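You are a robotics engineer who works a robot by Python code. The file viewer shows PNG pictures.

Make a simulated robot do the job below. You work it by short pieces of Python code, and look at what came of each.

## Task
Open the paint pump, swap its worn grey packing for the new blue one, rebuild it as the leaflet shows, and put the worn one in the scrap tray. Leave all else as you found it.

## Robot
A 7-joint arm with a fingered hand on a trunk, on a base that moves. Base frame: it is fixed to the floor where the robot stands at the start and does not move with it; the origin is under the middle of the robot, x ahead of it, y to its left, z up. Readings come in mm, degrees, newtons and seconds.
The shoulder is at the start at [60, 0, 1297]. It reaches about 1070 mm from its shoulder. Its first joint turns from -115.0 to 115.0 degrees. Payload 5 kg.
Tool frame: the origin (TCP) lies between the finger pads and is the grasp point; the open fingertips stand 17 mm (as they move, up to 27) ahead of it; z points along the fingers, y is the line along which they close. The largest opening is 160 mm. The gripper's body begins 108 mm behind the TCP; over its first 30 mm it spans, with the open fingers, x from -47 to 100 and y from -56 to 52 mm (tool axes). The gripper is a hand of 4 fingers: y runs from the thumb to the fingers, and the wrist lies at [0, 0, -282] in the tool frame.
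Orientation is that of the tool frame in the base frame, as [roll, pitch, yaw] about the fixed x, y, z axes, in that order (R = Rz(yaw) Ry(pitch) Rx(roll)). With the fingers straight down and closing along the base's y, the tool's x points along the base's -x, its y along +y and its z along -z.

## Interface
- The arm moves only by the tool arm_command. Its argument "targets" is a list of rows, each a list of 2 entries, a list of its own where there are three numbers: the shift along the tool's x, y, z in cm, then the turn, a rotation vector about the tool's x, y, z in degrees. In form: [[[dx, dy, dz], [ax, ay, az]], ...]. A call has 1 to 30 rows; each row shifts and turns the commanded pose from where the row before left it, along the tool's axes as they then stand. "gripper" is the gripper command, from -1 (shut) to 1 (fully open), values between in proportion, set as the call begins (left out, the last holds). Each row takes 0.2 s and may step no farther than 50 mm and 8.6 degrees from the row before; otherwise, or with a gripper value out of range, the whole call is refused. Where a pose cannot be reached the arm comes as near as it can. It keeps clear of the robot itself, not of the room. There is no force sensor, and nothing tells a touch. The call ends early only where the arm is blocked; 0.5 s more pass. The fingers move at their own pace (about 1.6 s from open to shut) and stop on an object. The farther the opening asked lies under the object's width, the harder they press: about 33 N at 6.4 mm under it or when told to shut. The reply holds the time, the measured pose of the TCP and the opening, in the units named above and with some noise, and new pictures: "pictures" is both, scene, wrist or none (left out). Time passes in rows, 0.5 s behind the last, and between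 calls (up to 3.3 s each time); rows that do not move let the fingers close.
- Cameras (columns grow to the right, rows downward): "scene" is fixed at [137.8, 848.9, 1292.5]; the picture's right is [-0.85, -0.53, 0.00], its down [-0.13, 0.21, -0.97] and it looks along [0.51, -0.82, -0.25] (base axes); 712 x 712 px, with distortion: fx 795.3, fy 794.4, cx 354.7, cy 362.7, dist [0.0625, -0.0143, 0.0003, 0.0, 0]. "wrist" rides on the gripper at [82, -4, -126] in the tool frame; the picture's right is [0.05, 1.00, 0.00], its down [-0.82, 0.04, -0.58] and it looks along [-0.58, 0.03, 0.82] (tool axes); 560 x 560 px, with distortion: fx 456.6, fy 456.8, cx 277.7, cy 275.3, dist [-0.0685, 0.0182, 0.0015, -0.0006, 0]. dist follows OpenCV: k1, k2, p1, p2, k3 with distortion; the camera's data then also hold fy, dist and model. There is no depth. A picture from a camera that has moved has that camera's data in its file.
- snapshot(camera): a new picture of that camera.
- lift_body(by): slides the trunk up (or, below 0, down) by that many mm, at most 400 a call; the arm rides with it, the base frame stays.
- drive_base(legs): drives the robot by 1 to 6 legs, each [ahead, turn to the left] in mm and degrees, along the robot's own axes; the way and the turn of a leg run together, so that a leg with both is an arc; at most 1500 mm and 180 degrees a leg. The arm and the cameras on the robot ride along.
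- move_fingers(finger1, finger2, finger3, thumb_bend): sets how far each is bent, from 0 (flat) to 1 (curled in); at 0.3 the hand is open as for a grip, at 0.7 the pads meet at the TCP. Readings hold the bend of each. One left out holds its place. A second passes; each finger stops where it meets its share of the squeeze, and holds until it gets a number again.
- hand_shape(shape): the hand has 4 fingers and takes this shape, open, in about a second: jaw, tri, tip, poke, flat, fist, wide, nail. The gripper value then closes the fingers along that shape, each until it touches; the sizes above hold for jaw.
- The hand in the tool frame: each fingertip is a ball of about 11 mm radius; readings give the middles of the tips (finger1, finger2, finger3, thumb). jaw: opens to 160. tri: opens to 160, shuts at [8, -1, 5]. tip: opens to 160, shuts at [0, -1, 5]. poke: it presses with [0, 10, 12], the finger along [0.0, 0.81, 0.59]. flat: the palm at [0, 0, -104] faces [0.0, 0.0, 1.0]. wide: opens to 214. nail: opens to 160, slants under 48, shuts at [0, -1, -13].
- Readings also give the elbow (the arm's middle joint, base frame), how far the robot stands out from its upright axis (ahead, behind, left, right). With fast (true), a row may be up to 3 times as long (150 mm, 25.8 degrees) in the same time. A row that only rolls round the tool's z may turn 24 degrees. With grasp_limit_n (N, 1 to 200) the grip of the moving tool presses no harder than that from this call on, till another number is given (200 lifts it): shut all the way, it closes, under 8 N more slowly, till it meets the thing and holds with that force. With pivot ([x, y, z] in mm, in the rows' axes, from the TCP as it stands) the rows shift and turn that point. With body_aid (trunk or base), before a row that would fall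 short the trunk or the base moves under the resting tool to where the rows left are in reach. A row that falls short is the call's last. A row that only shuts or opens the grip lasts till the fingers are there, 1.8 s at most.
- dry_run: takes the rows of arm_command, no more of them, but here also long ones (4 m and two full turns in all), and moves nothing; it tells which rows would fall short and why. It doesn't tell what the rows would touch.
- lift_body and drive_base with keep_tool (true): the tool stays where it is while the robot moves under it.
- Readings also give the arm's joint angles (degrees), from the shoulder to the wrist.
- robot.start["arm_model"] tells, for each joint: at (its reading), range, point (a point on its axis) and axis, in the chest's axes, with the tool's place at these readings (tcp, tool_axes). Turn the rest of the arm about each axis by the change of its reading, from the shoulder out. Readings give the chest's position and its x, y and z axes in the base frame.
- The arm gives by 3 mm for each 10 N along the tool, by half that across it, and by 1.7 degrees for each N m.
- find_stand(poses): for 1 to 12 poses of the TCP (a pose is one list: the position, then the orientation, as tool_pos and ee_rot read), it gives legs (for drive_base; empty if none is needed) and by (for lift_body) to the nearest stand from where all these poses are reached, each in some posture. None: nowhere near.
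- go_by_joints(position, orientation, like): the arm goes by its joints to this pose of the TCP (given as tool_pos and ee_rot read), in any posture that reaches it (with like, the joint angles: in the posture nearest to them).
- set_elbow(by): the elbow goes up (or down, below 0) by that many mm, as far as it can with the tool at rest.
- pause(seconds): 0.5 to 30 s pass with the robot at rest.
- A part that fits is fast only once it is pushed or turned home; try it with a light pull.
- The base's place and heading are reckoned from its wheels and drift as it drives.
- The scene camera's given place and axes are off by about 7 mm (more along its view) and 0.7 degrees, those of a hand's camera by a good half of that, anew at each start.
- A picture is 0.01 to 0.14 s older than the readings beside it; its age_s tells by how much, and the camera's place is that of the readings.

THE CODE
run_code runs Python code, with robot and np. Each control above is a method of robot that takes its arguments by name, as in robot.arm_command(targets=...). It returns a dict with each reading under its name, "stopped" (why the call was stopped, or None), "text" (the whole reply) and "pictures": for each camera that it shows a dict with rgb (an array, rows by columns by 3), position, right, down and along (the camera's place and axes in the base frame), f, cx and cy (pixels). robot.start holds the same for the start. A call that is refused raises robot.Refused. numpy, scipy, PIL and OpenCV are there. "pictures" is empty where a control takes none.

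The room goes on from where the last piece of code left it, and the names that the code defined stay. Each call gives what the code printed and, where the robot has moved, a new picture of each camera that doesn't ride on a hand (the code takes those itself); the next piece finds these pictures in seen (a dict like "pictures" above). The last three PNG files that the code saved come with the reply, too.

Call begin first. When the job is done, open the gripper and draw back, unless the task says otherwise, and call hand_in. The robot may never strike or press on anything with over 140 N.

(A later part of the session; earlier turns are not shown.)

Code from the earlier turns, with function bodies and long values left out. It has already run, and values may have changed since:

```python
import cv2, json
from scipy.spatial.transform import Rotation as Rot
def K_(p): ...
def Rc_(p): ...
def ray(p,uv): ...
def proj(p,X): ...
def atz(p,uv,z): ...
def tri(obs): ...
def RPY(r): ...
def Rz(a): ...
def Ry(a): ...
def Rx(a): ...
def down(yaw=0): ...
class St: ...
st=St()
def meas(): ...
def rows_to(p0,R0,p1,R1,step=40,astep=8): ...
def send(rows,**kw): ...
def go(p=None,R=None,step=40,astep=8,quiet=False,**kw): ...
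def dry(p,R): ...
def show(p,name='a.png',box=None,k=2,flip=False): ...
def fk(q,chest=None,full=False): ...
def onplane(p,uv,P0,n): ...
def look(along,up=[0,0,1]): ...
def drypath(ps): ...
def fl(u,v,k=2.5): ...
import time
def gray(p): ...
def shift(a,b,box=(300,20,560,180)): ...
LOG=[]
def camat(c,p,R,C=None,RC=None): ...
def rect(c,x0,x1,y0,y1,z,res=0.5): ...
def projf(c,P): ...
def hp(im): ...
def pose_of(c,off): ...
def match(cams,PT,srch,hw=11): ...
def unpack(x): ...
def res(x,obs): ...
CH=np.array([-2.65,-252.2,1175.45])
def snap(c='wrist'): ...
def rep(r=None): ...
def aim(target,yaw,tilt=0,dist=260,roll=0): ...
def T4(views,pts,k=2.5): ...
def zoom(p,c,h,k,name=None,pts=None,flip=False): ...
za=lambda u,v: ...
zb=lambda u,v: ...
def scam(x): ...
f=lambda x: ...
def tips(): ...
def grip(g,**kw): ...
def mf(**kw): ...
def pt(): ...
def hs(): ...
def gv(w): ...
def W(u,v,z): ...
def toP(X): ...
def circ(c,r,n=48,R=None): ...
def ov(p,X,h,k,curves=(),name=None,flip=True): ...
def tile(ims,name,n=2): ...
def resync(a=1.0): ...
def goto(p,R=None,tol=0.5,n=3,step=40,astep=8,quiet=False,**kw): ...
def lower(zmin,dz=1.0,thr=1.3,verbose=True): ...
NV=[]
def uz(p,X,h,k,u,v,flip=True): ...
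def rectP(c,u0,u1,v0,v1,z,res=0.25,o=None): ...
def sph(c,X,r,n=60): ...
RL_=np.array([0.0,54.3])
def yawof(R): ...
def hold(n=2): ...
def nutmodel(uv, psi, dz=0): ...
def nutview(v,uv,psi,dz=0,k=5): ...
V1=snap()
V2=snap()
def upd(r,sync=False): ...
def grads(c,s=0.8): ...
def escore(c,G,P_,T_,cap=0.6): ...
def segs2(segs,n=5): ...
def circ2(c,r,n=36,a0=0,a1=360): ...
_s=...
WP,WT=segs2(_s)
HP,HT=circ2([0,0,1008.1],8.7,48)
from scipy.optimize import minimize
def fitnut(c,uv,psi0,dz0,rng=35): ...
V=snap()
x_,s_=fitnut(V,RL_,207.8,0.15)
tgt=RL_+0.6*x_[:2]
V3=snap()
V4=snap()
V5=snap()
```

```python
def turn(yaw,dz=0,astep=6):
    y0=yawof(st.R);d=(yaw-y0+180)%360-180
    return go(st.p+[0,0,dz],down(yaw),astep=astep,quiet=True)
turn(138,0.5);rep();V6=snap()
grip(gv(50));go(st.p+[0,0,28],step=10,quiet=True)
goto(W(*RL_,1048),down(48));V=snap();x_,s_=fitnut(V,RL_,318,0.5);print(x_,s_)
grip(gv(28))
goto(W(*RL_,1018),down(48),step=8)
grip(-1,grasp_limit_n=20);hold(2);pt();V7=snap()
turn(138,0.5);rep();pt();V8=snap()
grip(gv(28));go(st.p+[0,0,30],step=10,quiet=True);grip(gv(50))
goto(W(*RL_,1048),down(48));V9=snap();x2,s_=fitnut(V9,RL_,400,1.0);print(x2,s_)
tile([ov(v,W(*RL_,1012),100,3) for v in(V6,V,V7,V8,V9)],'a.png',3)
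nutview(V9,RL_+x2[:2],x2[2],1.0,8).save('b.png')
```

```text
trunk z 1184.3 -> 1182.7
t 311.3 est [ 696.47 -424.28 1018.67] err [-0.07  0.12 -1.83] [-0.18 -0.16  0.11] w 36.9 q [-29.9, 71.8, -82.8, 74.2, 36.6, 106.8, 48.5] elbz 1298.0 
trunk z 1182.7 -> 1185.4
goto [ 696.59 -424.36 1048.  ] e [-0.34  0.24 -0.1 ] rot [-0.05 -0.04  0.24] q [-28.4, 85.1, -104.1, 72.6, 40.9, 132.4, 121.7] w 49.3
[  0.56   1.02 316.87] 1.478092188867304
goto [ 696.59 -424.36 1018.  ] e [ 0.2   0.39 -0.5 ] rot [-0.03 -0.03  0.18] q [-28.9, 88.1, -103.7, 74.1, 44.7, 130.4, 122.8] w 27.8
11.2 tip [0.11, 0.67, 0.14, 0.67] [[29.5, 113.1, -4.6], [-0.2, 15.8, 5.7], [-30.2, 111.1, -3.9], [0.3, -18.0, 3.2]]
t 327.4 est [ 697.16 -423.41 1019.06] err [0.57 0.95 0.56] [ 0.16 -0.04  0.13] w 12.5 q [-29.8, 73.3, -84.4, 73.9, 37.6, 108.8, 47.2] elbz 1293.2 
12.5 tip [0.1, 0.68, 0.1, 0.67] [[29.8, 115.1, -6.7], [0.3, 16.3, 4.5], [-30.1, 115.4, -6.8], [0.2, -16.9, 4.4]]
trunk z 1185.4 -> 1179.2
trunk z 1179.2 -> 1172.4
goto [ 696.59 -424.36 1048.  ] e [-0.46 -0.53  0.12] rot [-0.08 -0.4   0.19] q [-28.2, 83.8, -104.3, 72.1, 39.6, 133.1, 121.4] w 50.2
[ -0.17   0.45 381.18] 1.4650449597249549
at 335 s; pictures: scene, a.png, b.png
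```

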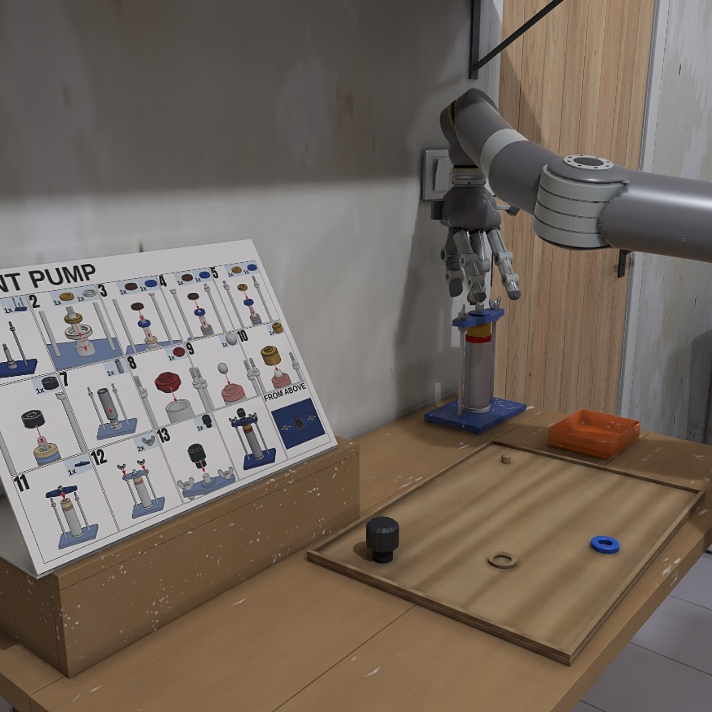

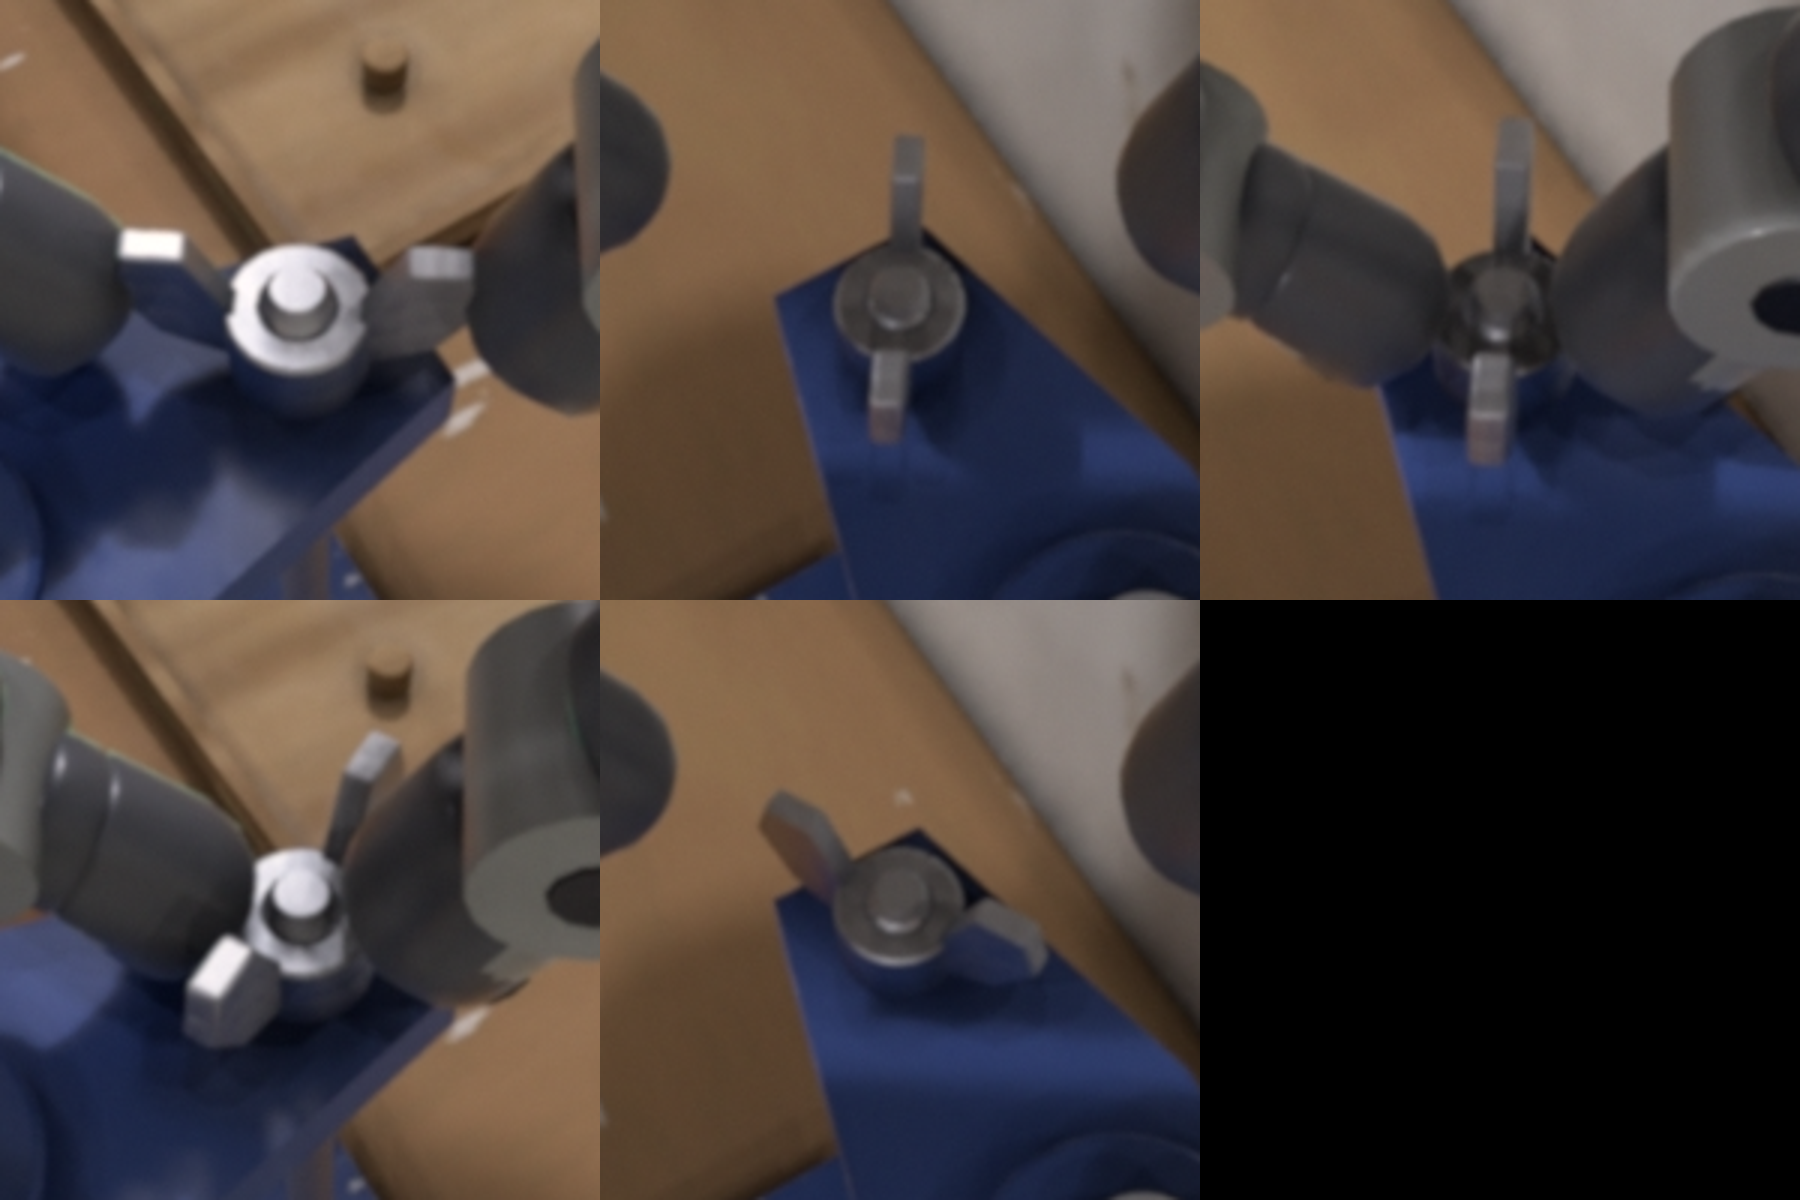

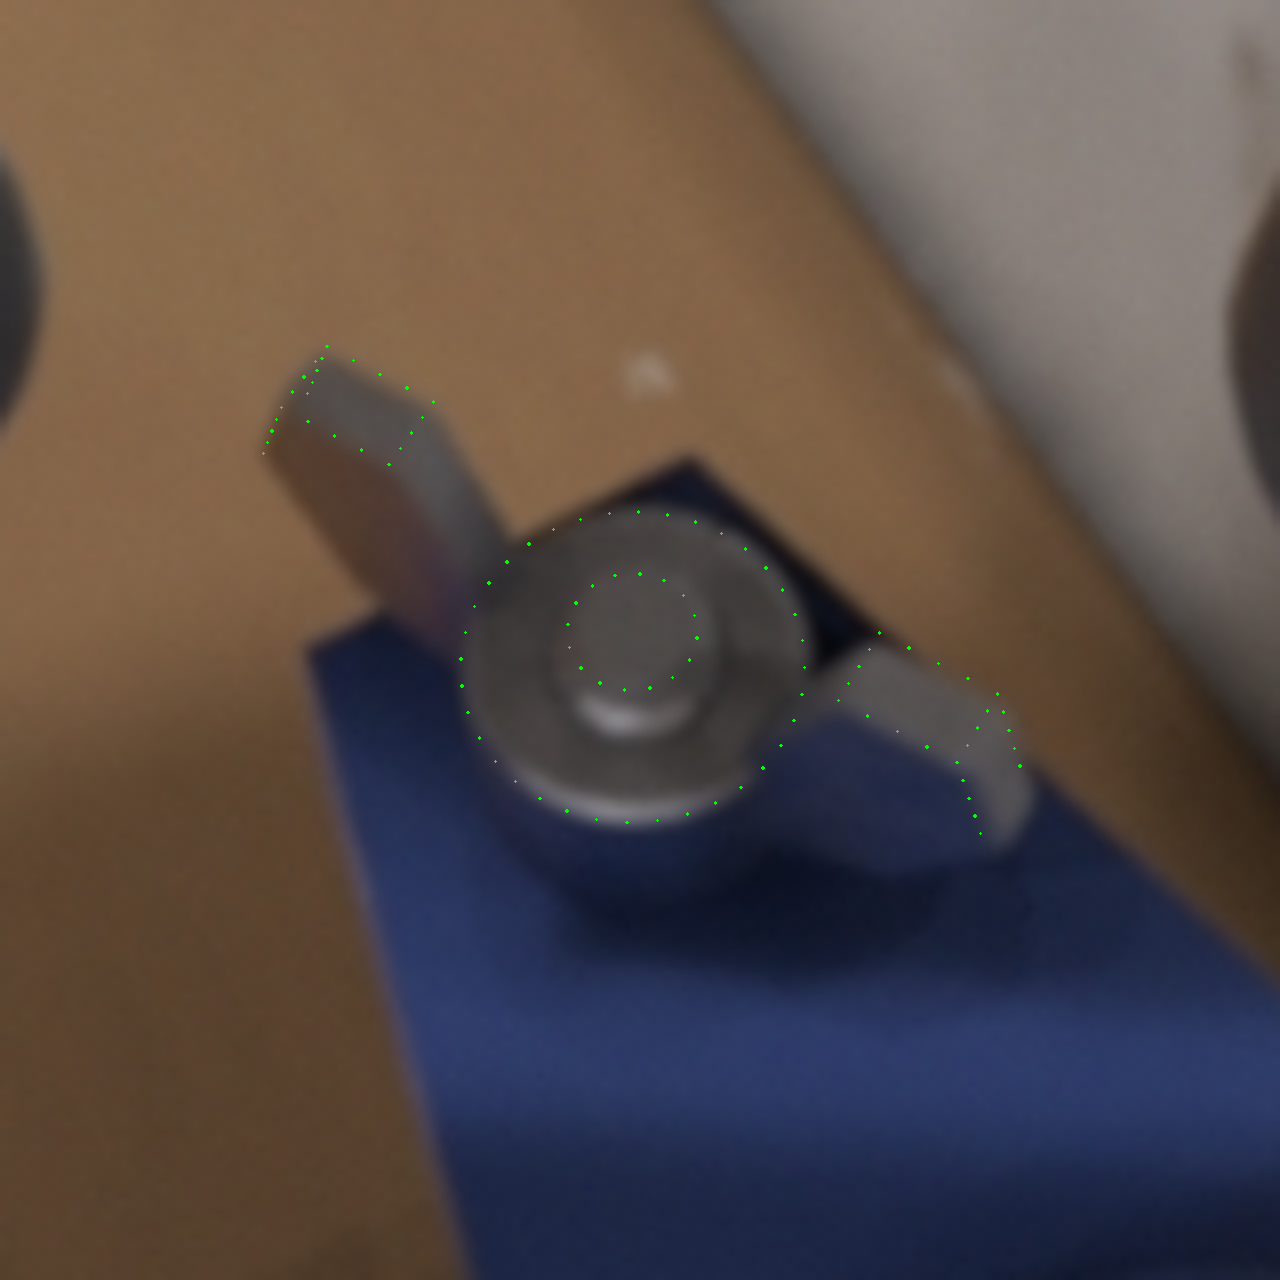

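```python
r=upd(robot.set_elbow(by=100));rep()
NUT={'psi':381.2,'psi0':171.6,'uv':RL_.copy(),'pitch':1.5,'ymax':138,'ymin':18}
def ndz(): return NUT['pitch']*(NUT['psi']-NUT['psi0'])/360
def wrap(a,lo): return (a-lo)%180+lo
def see_nut(yaw,rng=35):
    goto(W(*NUT['uv'],1046+ndz()),down(yaw),quiet=True,n=1,tol=1.0)
    V=snap();x_,s_=fitnut(V,NUT['uv'],NUT['psi'],ndz(),rng);NUT['V']=V
    print(' see: d',x_[:2],'psi',round(x_[2],1),'exp',round(NUT['psi'],1),'score',round(s_,2))
    if s_<1.2 or np.abs(x_[:2]).max()>2.5: raise RuntimeError('poor fit')
    NUT['psi']=x_[2];return x_
def wing_grip(f=15):
    grip(gv(50))
    x_=see_nut(wrap(NUT['psi'],0));yw=wrap(NUT['psi'],0)
    goto(W(*(NUT['uv']+0.3*x_[:2]),1020+ndz()),down(yw),step=9,quiet=True,n=2,tol=.6)
    grip(-1,grasp_limit_n=f);hold(2)
    if not 34<st.last['width']<42: raise RuntimeError('wing grip %s'%st.last['width'])
    return yw
def pull(d=4):
    z0=st.e[2];go(st.p+[0,0,d],step=2,quiet=True);hold(1);z1=st.e[2];return z1-z0
def wing_stroke(yend,f=15,test=True):
    yw=wing_grip(f);d=yend-yw
    turn(yend,NUT['pitch']*d/360);NUT['psi']+=d
    print(' wing',round(yw),'->',yend,'w',st.last['width'],'err',st.e-st.p);NUT['G']=snap()
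    if test:
        z=pull();print(' pull rose',round(z,1))
        if z>2.6: return True
        go(st.p-[0,0,4],step=2,quiet=True)
    grip(gv(50));go(st.p+[0,0,27],step=14,quiet=True);return False
def fork_stroke(dirn,yend,f=15):
    yw=wrap(NUT['psi']-dirn*70,NUT['ymin']-10);d=yend-yw
    go(W(*NUT['uv'],1046+ndz()),down(yw),quiet=True,gripper=gv(30))
    goto(W(*NUT['uv'],1018.2+ndz()),down(yw),step=10,quiet=True,n=2,tol=.6)
    grip(-1,grasp_limit_n=f);hold(1)
    turn(yend,NUT['pitch']*d/360);NUT['psi']+=d-dirn*6
    print(' fork',round(yw),'->',yend,'w',st.last['width'],'err',st.e-st.p);NUT['H']=snap()
    grip(gv(30));go(st.p+[0,0,29],step=15,quiet=True)
t0=time.time();ims=[]
for i in range(2):
    free=wing_stroke(138);ims.append(ov(NUT['G'],W(*RL_,1012),80,5))
    if free: break
    fork_stroke(1,140);ims.append(ov(NUT['H'],W(*RL_,1012),80,5))
print(NUT['psi']-NUT['psi0'],time.time()-t0,st.last['joint angles']);tile(ims,'a.png')
```

```text
t 336.4 est [ 696.37 -425.3  1048.21] err [-0.22 -0.94  0.21] [-0.01  0.02  0.21] w 50.2 q [-28.5, 66.0, -79.6, 71.5, 29.8, 107.3, 140.6] elbz 1323.8 
 see: d [ 0.17 -0.24] psi 380.7 exp 381.2 score 1.44
trunk z 1172.5 -> 1174.0
 wing 21 -> 138 w 37.1 err [ 1.38 -0.2   1.33]
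 pull rose 0.9
trunk z 1174.0 -> 1172.0
 fork 68 -> 140 w 5.7 err [-0.05 -1.33  4.99]
 see: d [-0.42 -0.01] psi 568.1 exp 564.0 score 1.4
 wing 28 -> 138 w 35.2 err [ 0.31 -1.49  1.8 ]
 pull rose 1.2
 fork 68 -> 140 w 0.1 err [ 0.82 -0.18  5.43]
572.4 189.84744215011597 [-23.2, 53.8, -58.9, 71.1, 16.8, 93.6, 62.4]
at 389 s; pictures: scene, a.png
```

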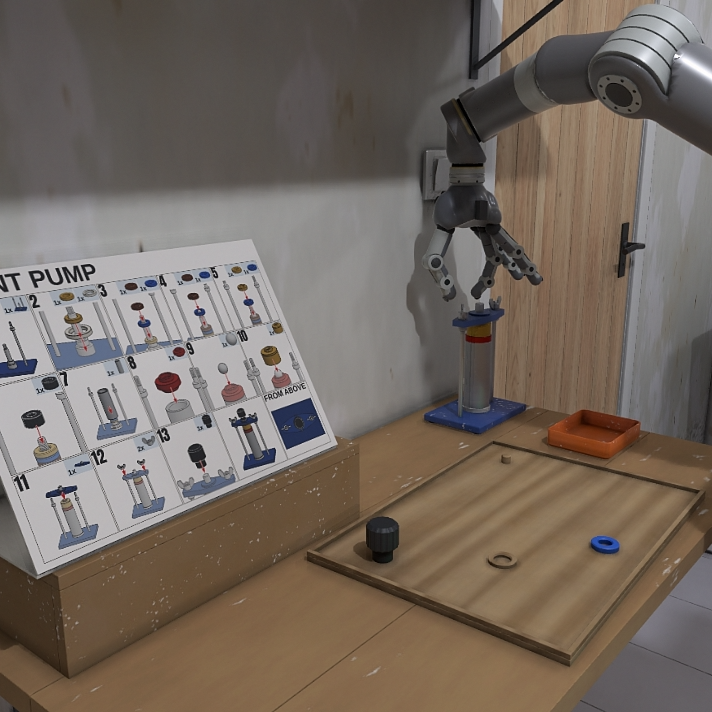

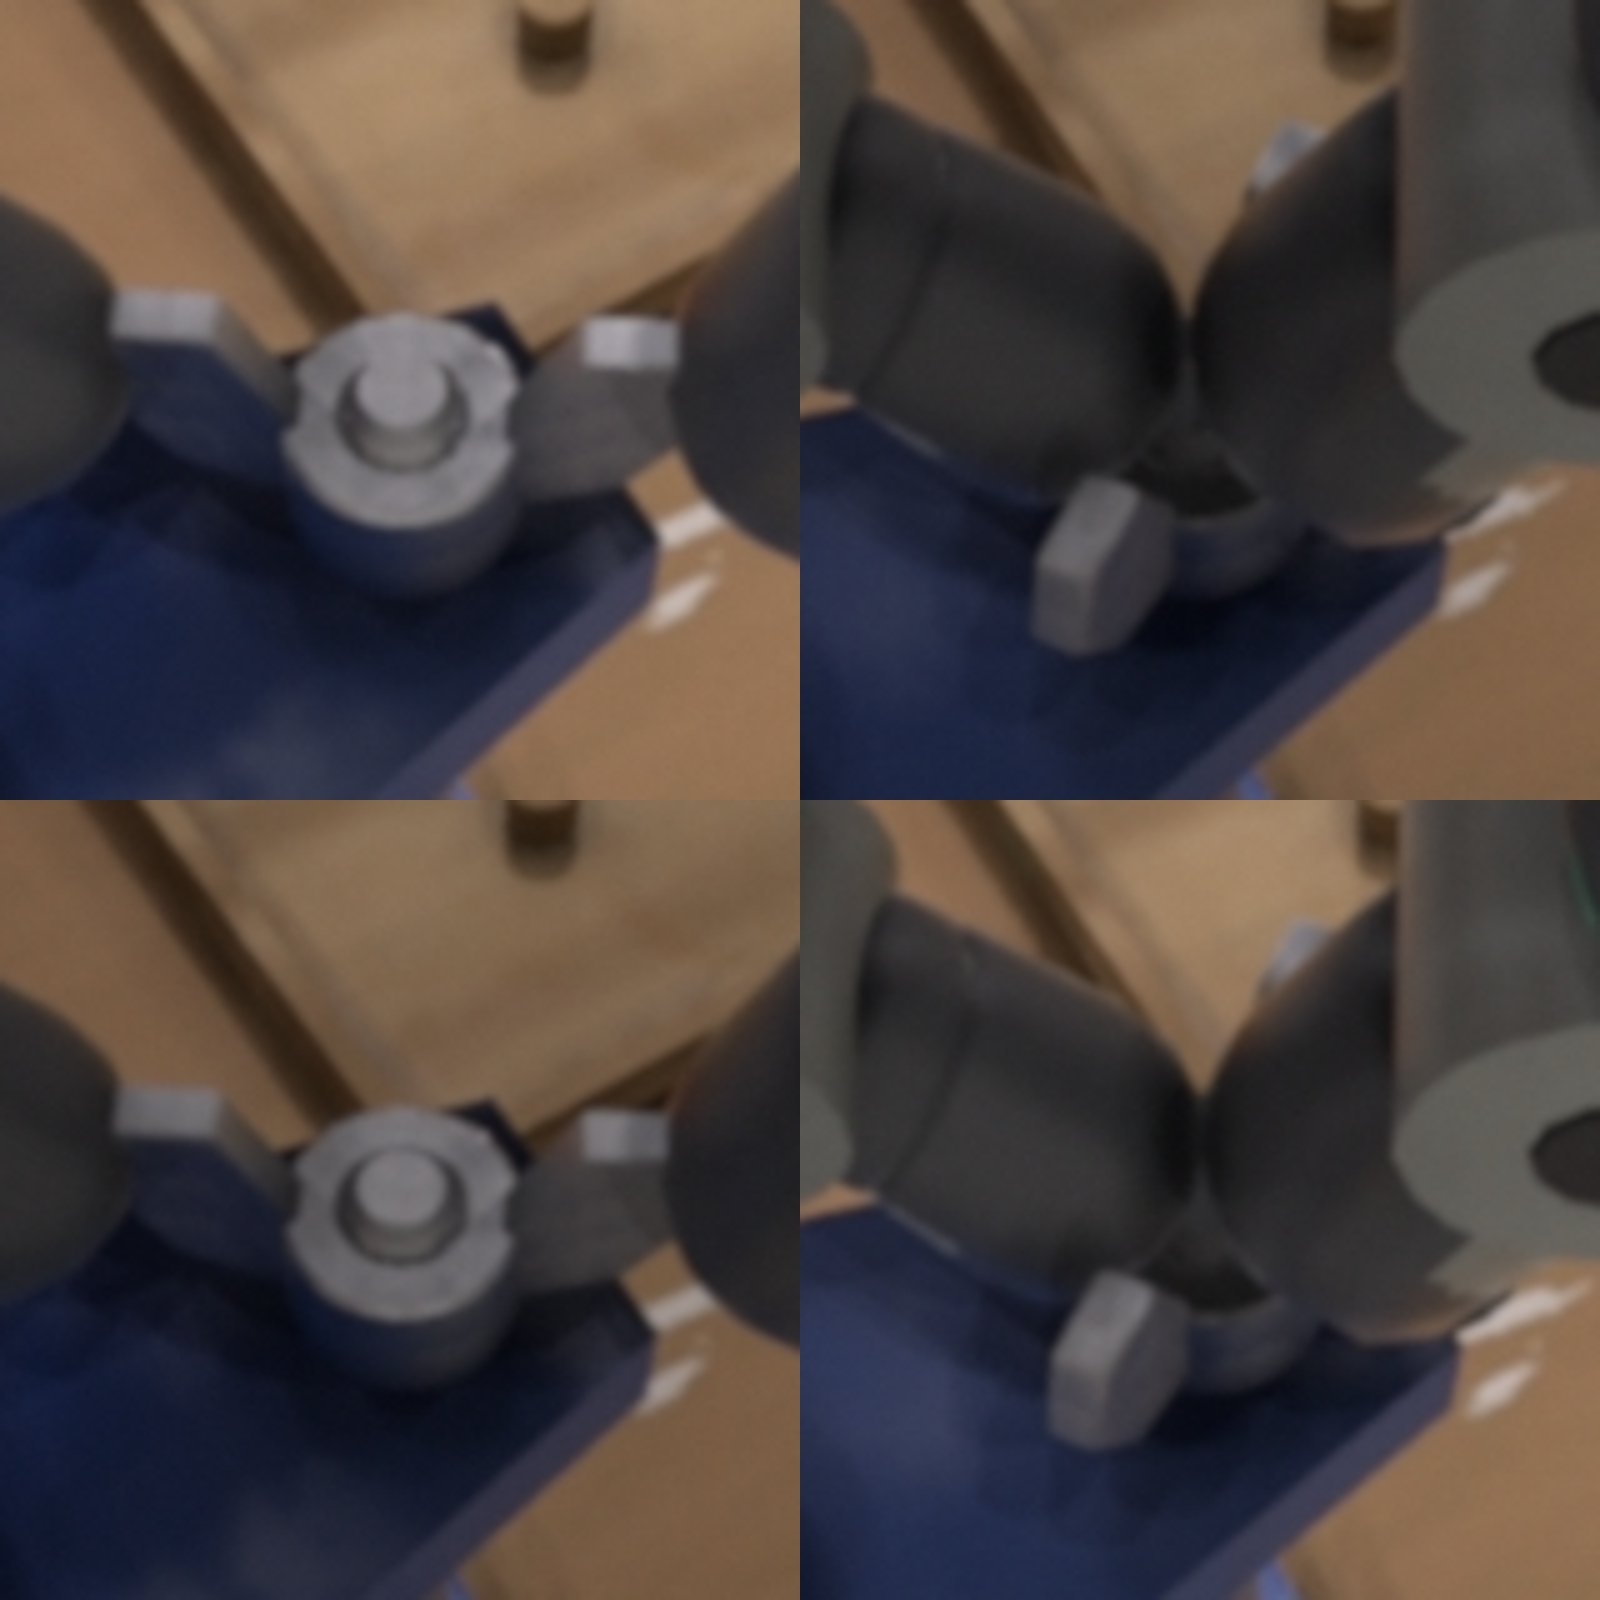

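```python
NUT['pitch']=1.25
def fork_stroke(dirn,yend,wf=17):
    yw=wrap(NUT['psi']-dirn*72,NUT['ymin']-10);d=yend-yw
    go(W(*NUT['uv'],1046+ndz()),down(yw),quiet=True,gripper=gv(27),grasp_limit_n=30)
    goto(W(*NUT['uv'],1018.5+ndz()),down(yw),step=14,quiet=True,n=1,tol=.8)
    grip(gv(wf))
    turn(yend,NUT['pitch']*d/360,astep=8);NUT['psi']+=d-dirn*14
    print(' fork',round(yw),'->',yend,'w',st.last['width'],'err',st.e-st.p);NUT['H']=snap()
    grip(gv(27));go(st.p+[0,0,29],step=15,quiet=True)
t0=time.time();ims=[]
for i in range(2):
    free=wing_stroke(138);ims.append(ov(NUT['G'],W(*RL_,1012),80,5))
    if free: break
    fork_stroke(1,143);ims.append(ov(NUT['H'],W(*RL_,1012),80,5))
print(free,NUT['psi']-NUT['psi0'],time.time()-t0,st.last['joint angles']);tile(ims,'a.png')
```

```text
see: d [0.25 0.55] psi 749.4 exp 744.0 score 1.35
 wing 29 -> 138 w 36.0 err [ 0.56 -0.17 -0.41]
 pull rose 1.9
 fork 66 -> 143 w 17.5 err [ 0.64  0.42 -1.56]
trunk z 1172.5 -> 1174.7
 see: d [0.24 0.69] psi 901.2 exp 921.0 score 1.43
trunk z 1174.7 -> 1172.3
trunk z 1172.3 -> 1170.7
trunk z 1170.8 -> 1173.3
 wing 1 -> 138 w 35.9 err [0.45 0.15 0.99]
 pull rose 2.0
trunk z 1173.3 -> 1171.7
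trunk z 1171.7 -> 1173.7
 fork 66 -> 143 w 17.1 err [ 0.78  1.74 -0.98]
False 929.4 154.86655521392822 [-27.3, 60.5, -71.6, 71.7, 25.1, 100.8, 51.6]
at 440 s; pictures: scene, a.png
```

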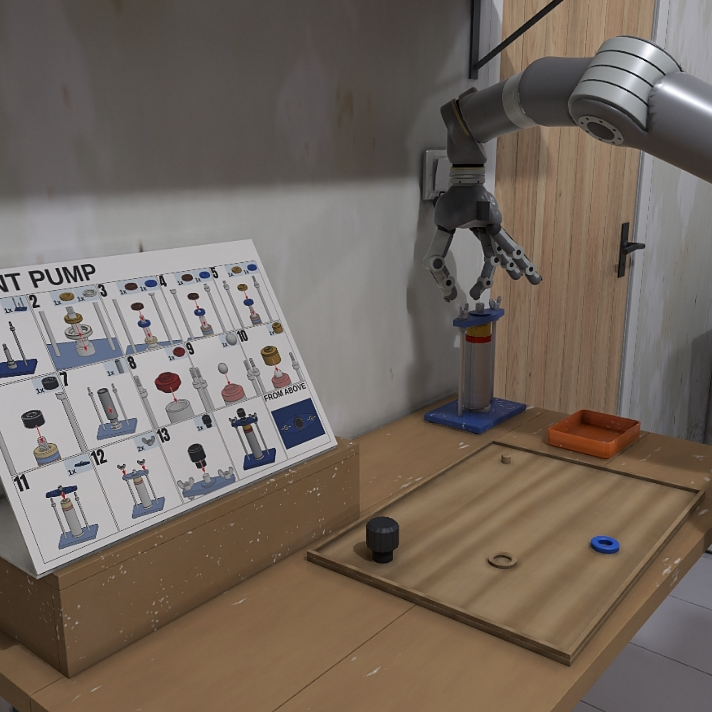

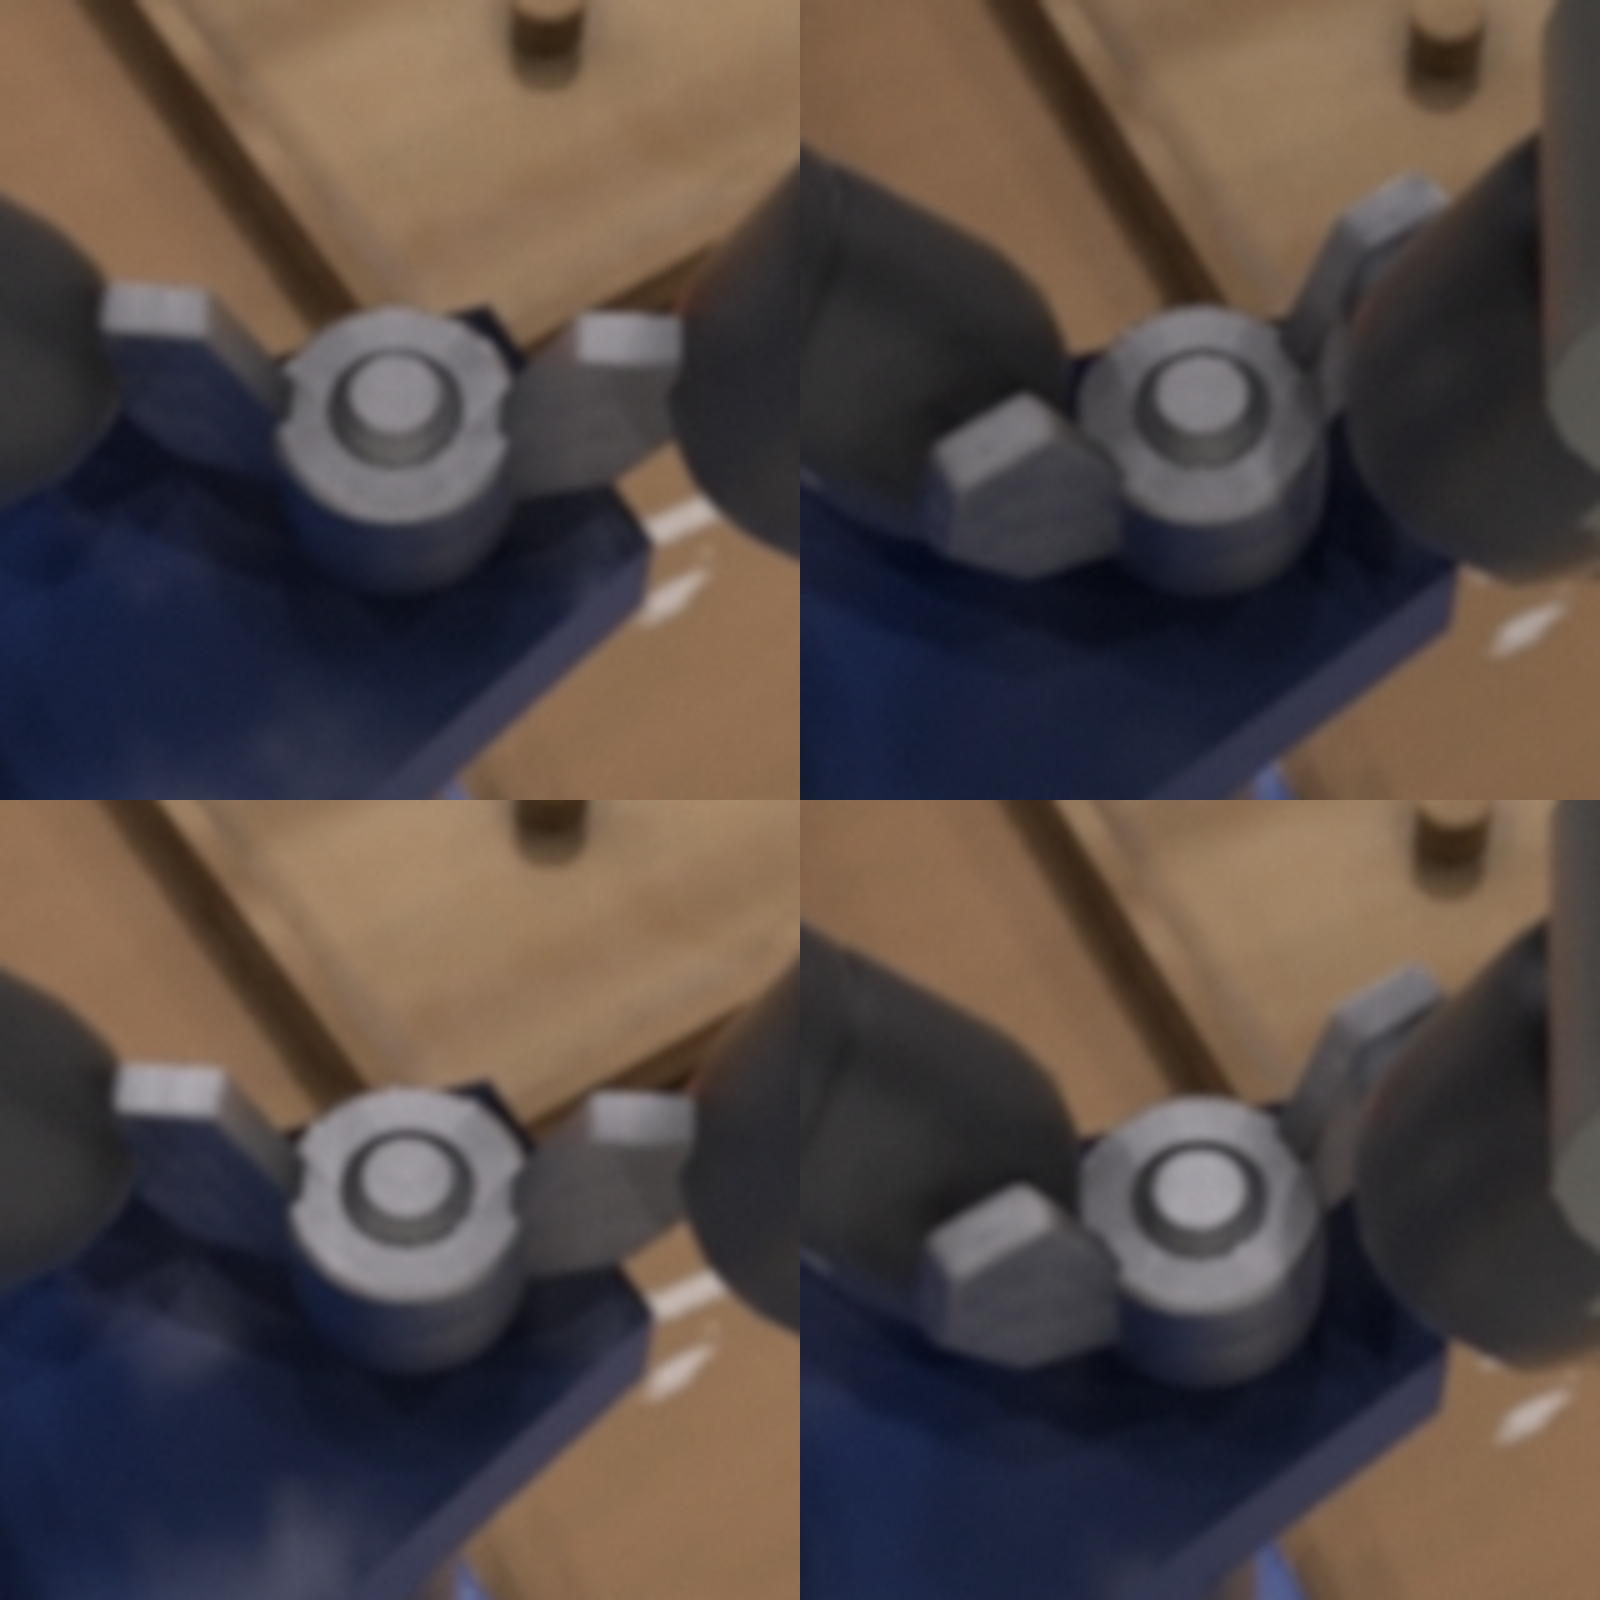

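```python
NUT['psi']-=20
def chk(yw):
    if not -12<=yw<=145: raise RuntimeError('yaw %s'%yw)
    return yw
def wing_grip(f=15):
    x_=see_nut(chk(wrap(NUT['psi'],-12)),g=gv(50));yw=chk(wrap(NUT['psi'],-12))
    goto(W(*(NUT['uv']+0.3*x_[:2]),1020+ndz()),down(yw),step=13,quiet=True,n=2,tol=.7)
    grip(-1,grasp_limit_n=f);hold(2)
    if not 34<st.last['width']<42: raise RuntimeError('wing grip %s'%st.last['width'])
    return yw
def see_nut(yaw,rng=35,g=None):
    kw={} if g is None else {'gripper':g}
    goto(W(*NUT['uv'],1046+ndz()),down(chk(yaw)),quiet=True,n=1,tol=1.0,**kw)
    V=snap();x_,s_=fitnut(V,NUT['uv'],NUT['psi'],ndz(),rng);NUT['V']=V
    print(' see: d',x_[:2],'psi',round(x_[2],1),'exp',round(NUT['psi'],1),'score',round(s_,2))
    if s_<1.15 or np.abs(x_[:2]).max()>2.5: raise RuntimeError('poor fit')
    NUT['psi']=x_[2];return x_
def wing_stroke(yend,f=15,test=True):
    yw=wing_grip(f);d=yend-yw
    turn(yend,NUT['pitch']*d/360,astep=8);NUT['psi']+=d
    print(' wing',round(yw),'->',yend,'w',st.last['width'],'err',st.e-st.p,'turned',round(NUT['psi']-NUT['psi0']));NUT['G']=snap()
    if test:
        z=pull(5);print(' pull rose',round(z,1))
        if z>3.9: return True
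        go(st.p-[0,0,5],step=3,quiet=True)
    grip(gv(50));go(st.p+[0,0,27],step=14,quiet=True);return False
def hub_stroke(dirn,yend,f=12):
    yw=chk(wrap(NUT['psi']-dirn*72,-12));d=yend-yw;z=max(1017.8,1012+ndz())
    go(W(*NUT['uv'],1046+ndz()),down(yw),quiet=True,gripper=gv(27))
    goto(W(*NUT['uv'],z),down(yw),step=14,quiet=True,n=1,tol=.8)
    grip(-1,grasp_limit_n=f)
    turn(yend,NUT['pitch']*d/360,astep=8);NUT['psi']+=d-dirn*6
    print(' hub',round(yw),'->',yend,'w',st.last['width'],'err',st.e-st.p);NUT['H']=snap()
    grip(gv(27));go([st.p[0],st.p[1],1046+ndz()],step=17,quiet=True)
t0=time.time();ims=[]
for i in range(3):
    free=wing_stroke(138);ims.append(ov(NUT['G'],W(*RL_,1012),80,3))
    if free: break
    hub_stroke(1,138);ims.append(ov(NUT['H'],W(*RL_,1012),80,3))
print(free,NUT['psi']-NUT['psi0'],time.time()-t0,st.last['joint angles']);tile(ims,'a.png',4)
```

```text
see: d [-0.   0.3] psi 1080.8 exp 1081.0 score 1.41
trunk z 1173.1 -> 1168.6
 wing 1 -> 138 w 36.3 err [0.74 0.95 0.15] turned 1046
 pull rose 3.7
trunk z 1168.6 -> 1167.2
trunk z 1167.2 -> 1175.3
 hub 66 -> 138 w 12.8 err [ 0.38 -0.29  0.27]
trunk z 1175.5 -> 1172.2
 see: d [-0.22  0.15] psi 1285.2 exp 1284.0 score 1.31
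trunk z 1172.2 -> 1176.3
 wing 25 -> 138 w 36.9 err [ 1.11 -0.56  0.64] turned 1226
 pull rose 3.7
trunk z 1176.3 -> 1174.4
 hub 66 -> 138 w 12.2 err [-0.02 -0.54 -1.34]
trunk z 1174.4 -> 1178.7
 see: d [-0.18  0.38] psi 1465.3 exp 1464.0 score 1.32
trunk z 1178.6 -> 1175.5
 wing 25 -> 138 w 36.6 err [0.24 0.09 0.15] turned 1406
 pull rose 2.8
trunk z 1175.5 -> 1177.6
trunk z 1177.6 -> 1174.4
trunk z 1174.4 -> 1176.4
 hub 66 -> 138 w 11.7 err [ 1.37  0.08 -1.15]
False 1472.4 279.3417229652405 [-28.5, 66.2, -79.8, 71.2, 30.1, 107.4, 51.1]
at 518 s; pictures: scene, a.png
```

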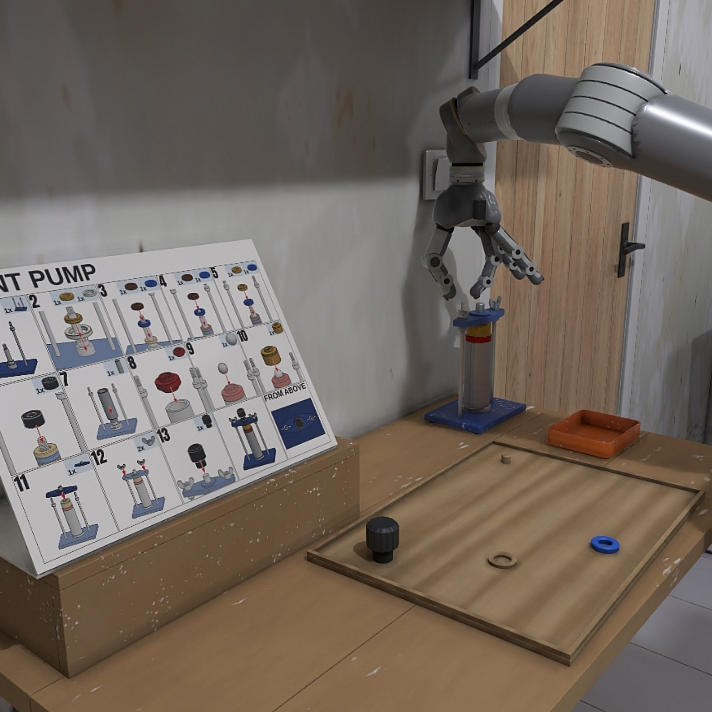

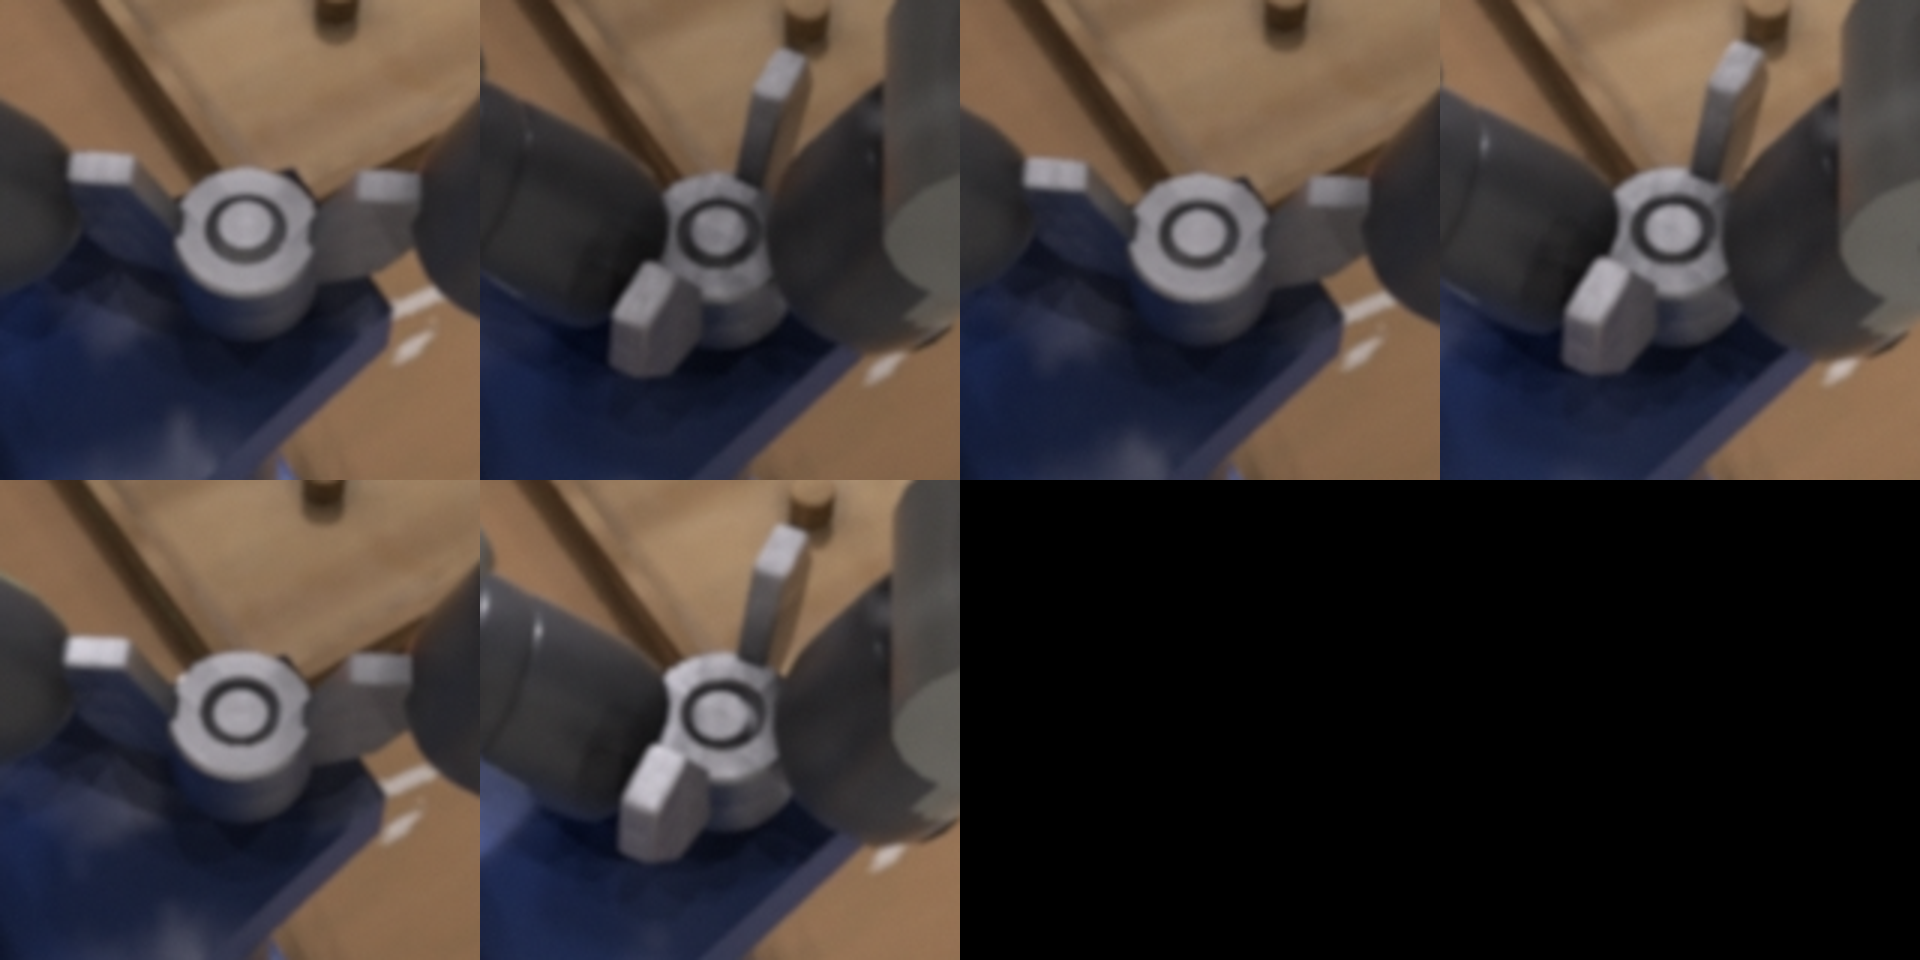

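```python
yw=wing_grip();turn(90,0.2,astep=8);NUT['psi']+=90-yw
G0=snap();S_0=snap('scene');z=pull(5);G1=snap();S_1=snap('scene');print(z,st.last['width'],tips().tolist())
tile([ov(G0,W(*RL_,1012),80,5),ov(G1,W(*RL_,1012),80,5),zoom(S_0,(480,360),80,5),zoom(S_1,(480,360),80,5)],'a.png')
```

```text
see: d [0.81 0.35] psi 1647.4 exp 1644.0 score 1.24
trunk z 1176.0 -> 1172.3
trunk z 1172.3 -> 1175.9
5.465315763636681 33.0 [[30.3, 94.6, 4.4], [0.0, 24.2, 6.1], [-30.0, 95.5, 4.2], [0.0, -30.1, 2.5]]
at 528 s; pictures: scene, a.png
```

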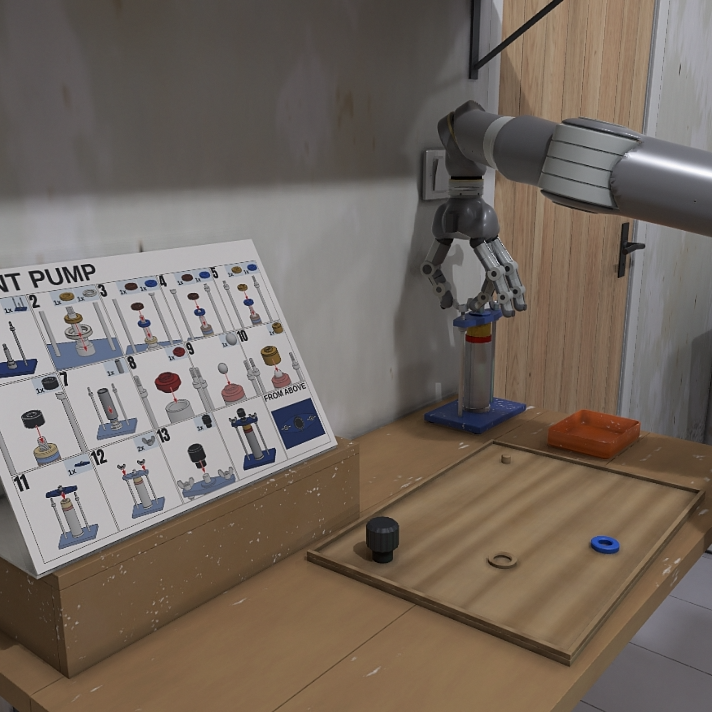

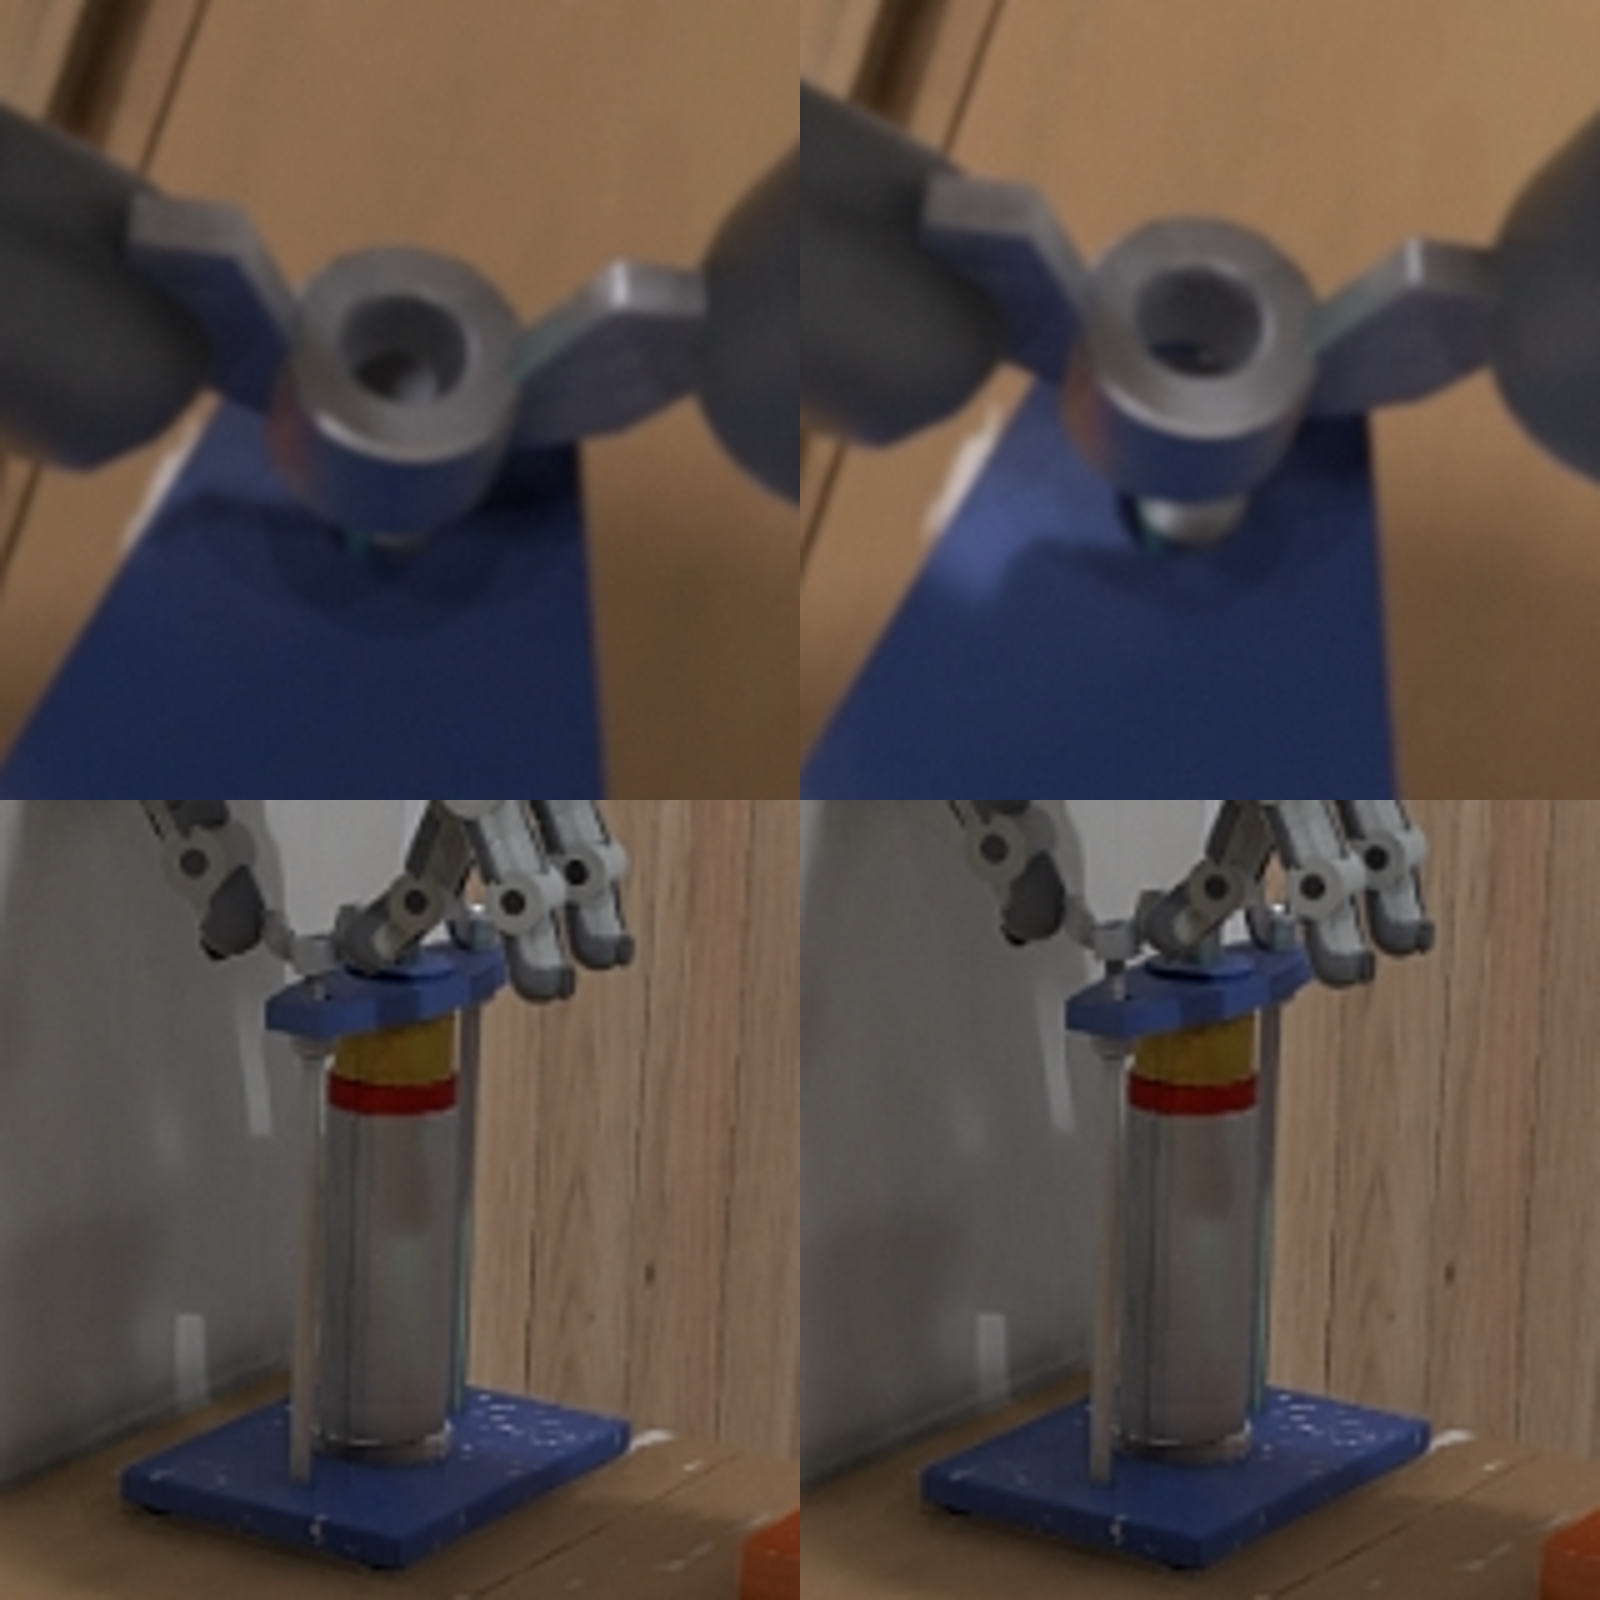

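```python
G2=snap()
go(st.p+st.R@[0,-0.6,0]+[0,0,-5],step=2,quiet=True);G3=snap();print(st.e-st.p,st.last['width'])
go(st.p+[0,0,-5],step=2,quiet=True);G4=snap();S_2=snap('scene');print(st.e,st.e-st.p,st.last['width'])
tile([ov(G2,W(*RL_,1012),80,5),ov(G3,W(*RL_,1012),80,5),ov(G4,W(*RL_,1012),80,5),zoom(S_2,(470,310),40,10)],'a.png')
```

```text
[1.91 0.96 0.88] 32.7
[ 699.21 -423.61 1022.64] [1.77 0.68 2.31] 32.7
at 530 s; pictures: scene, a.png
```

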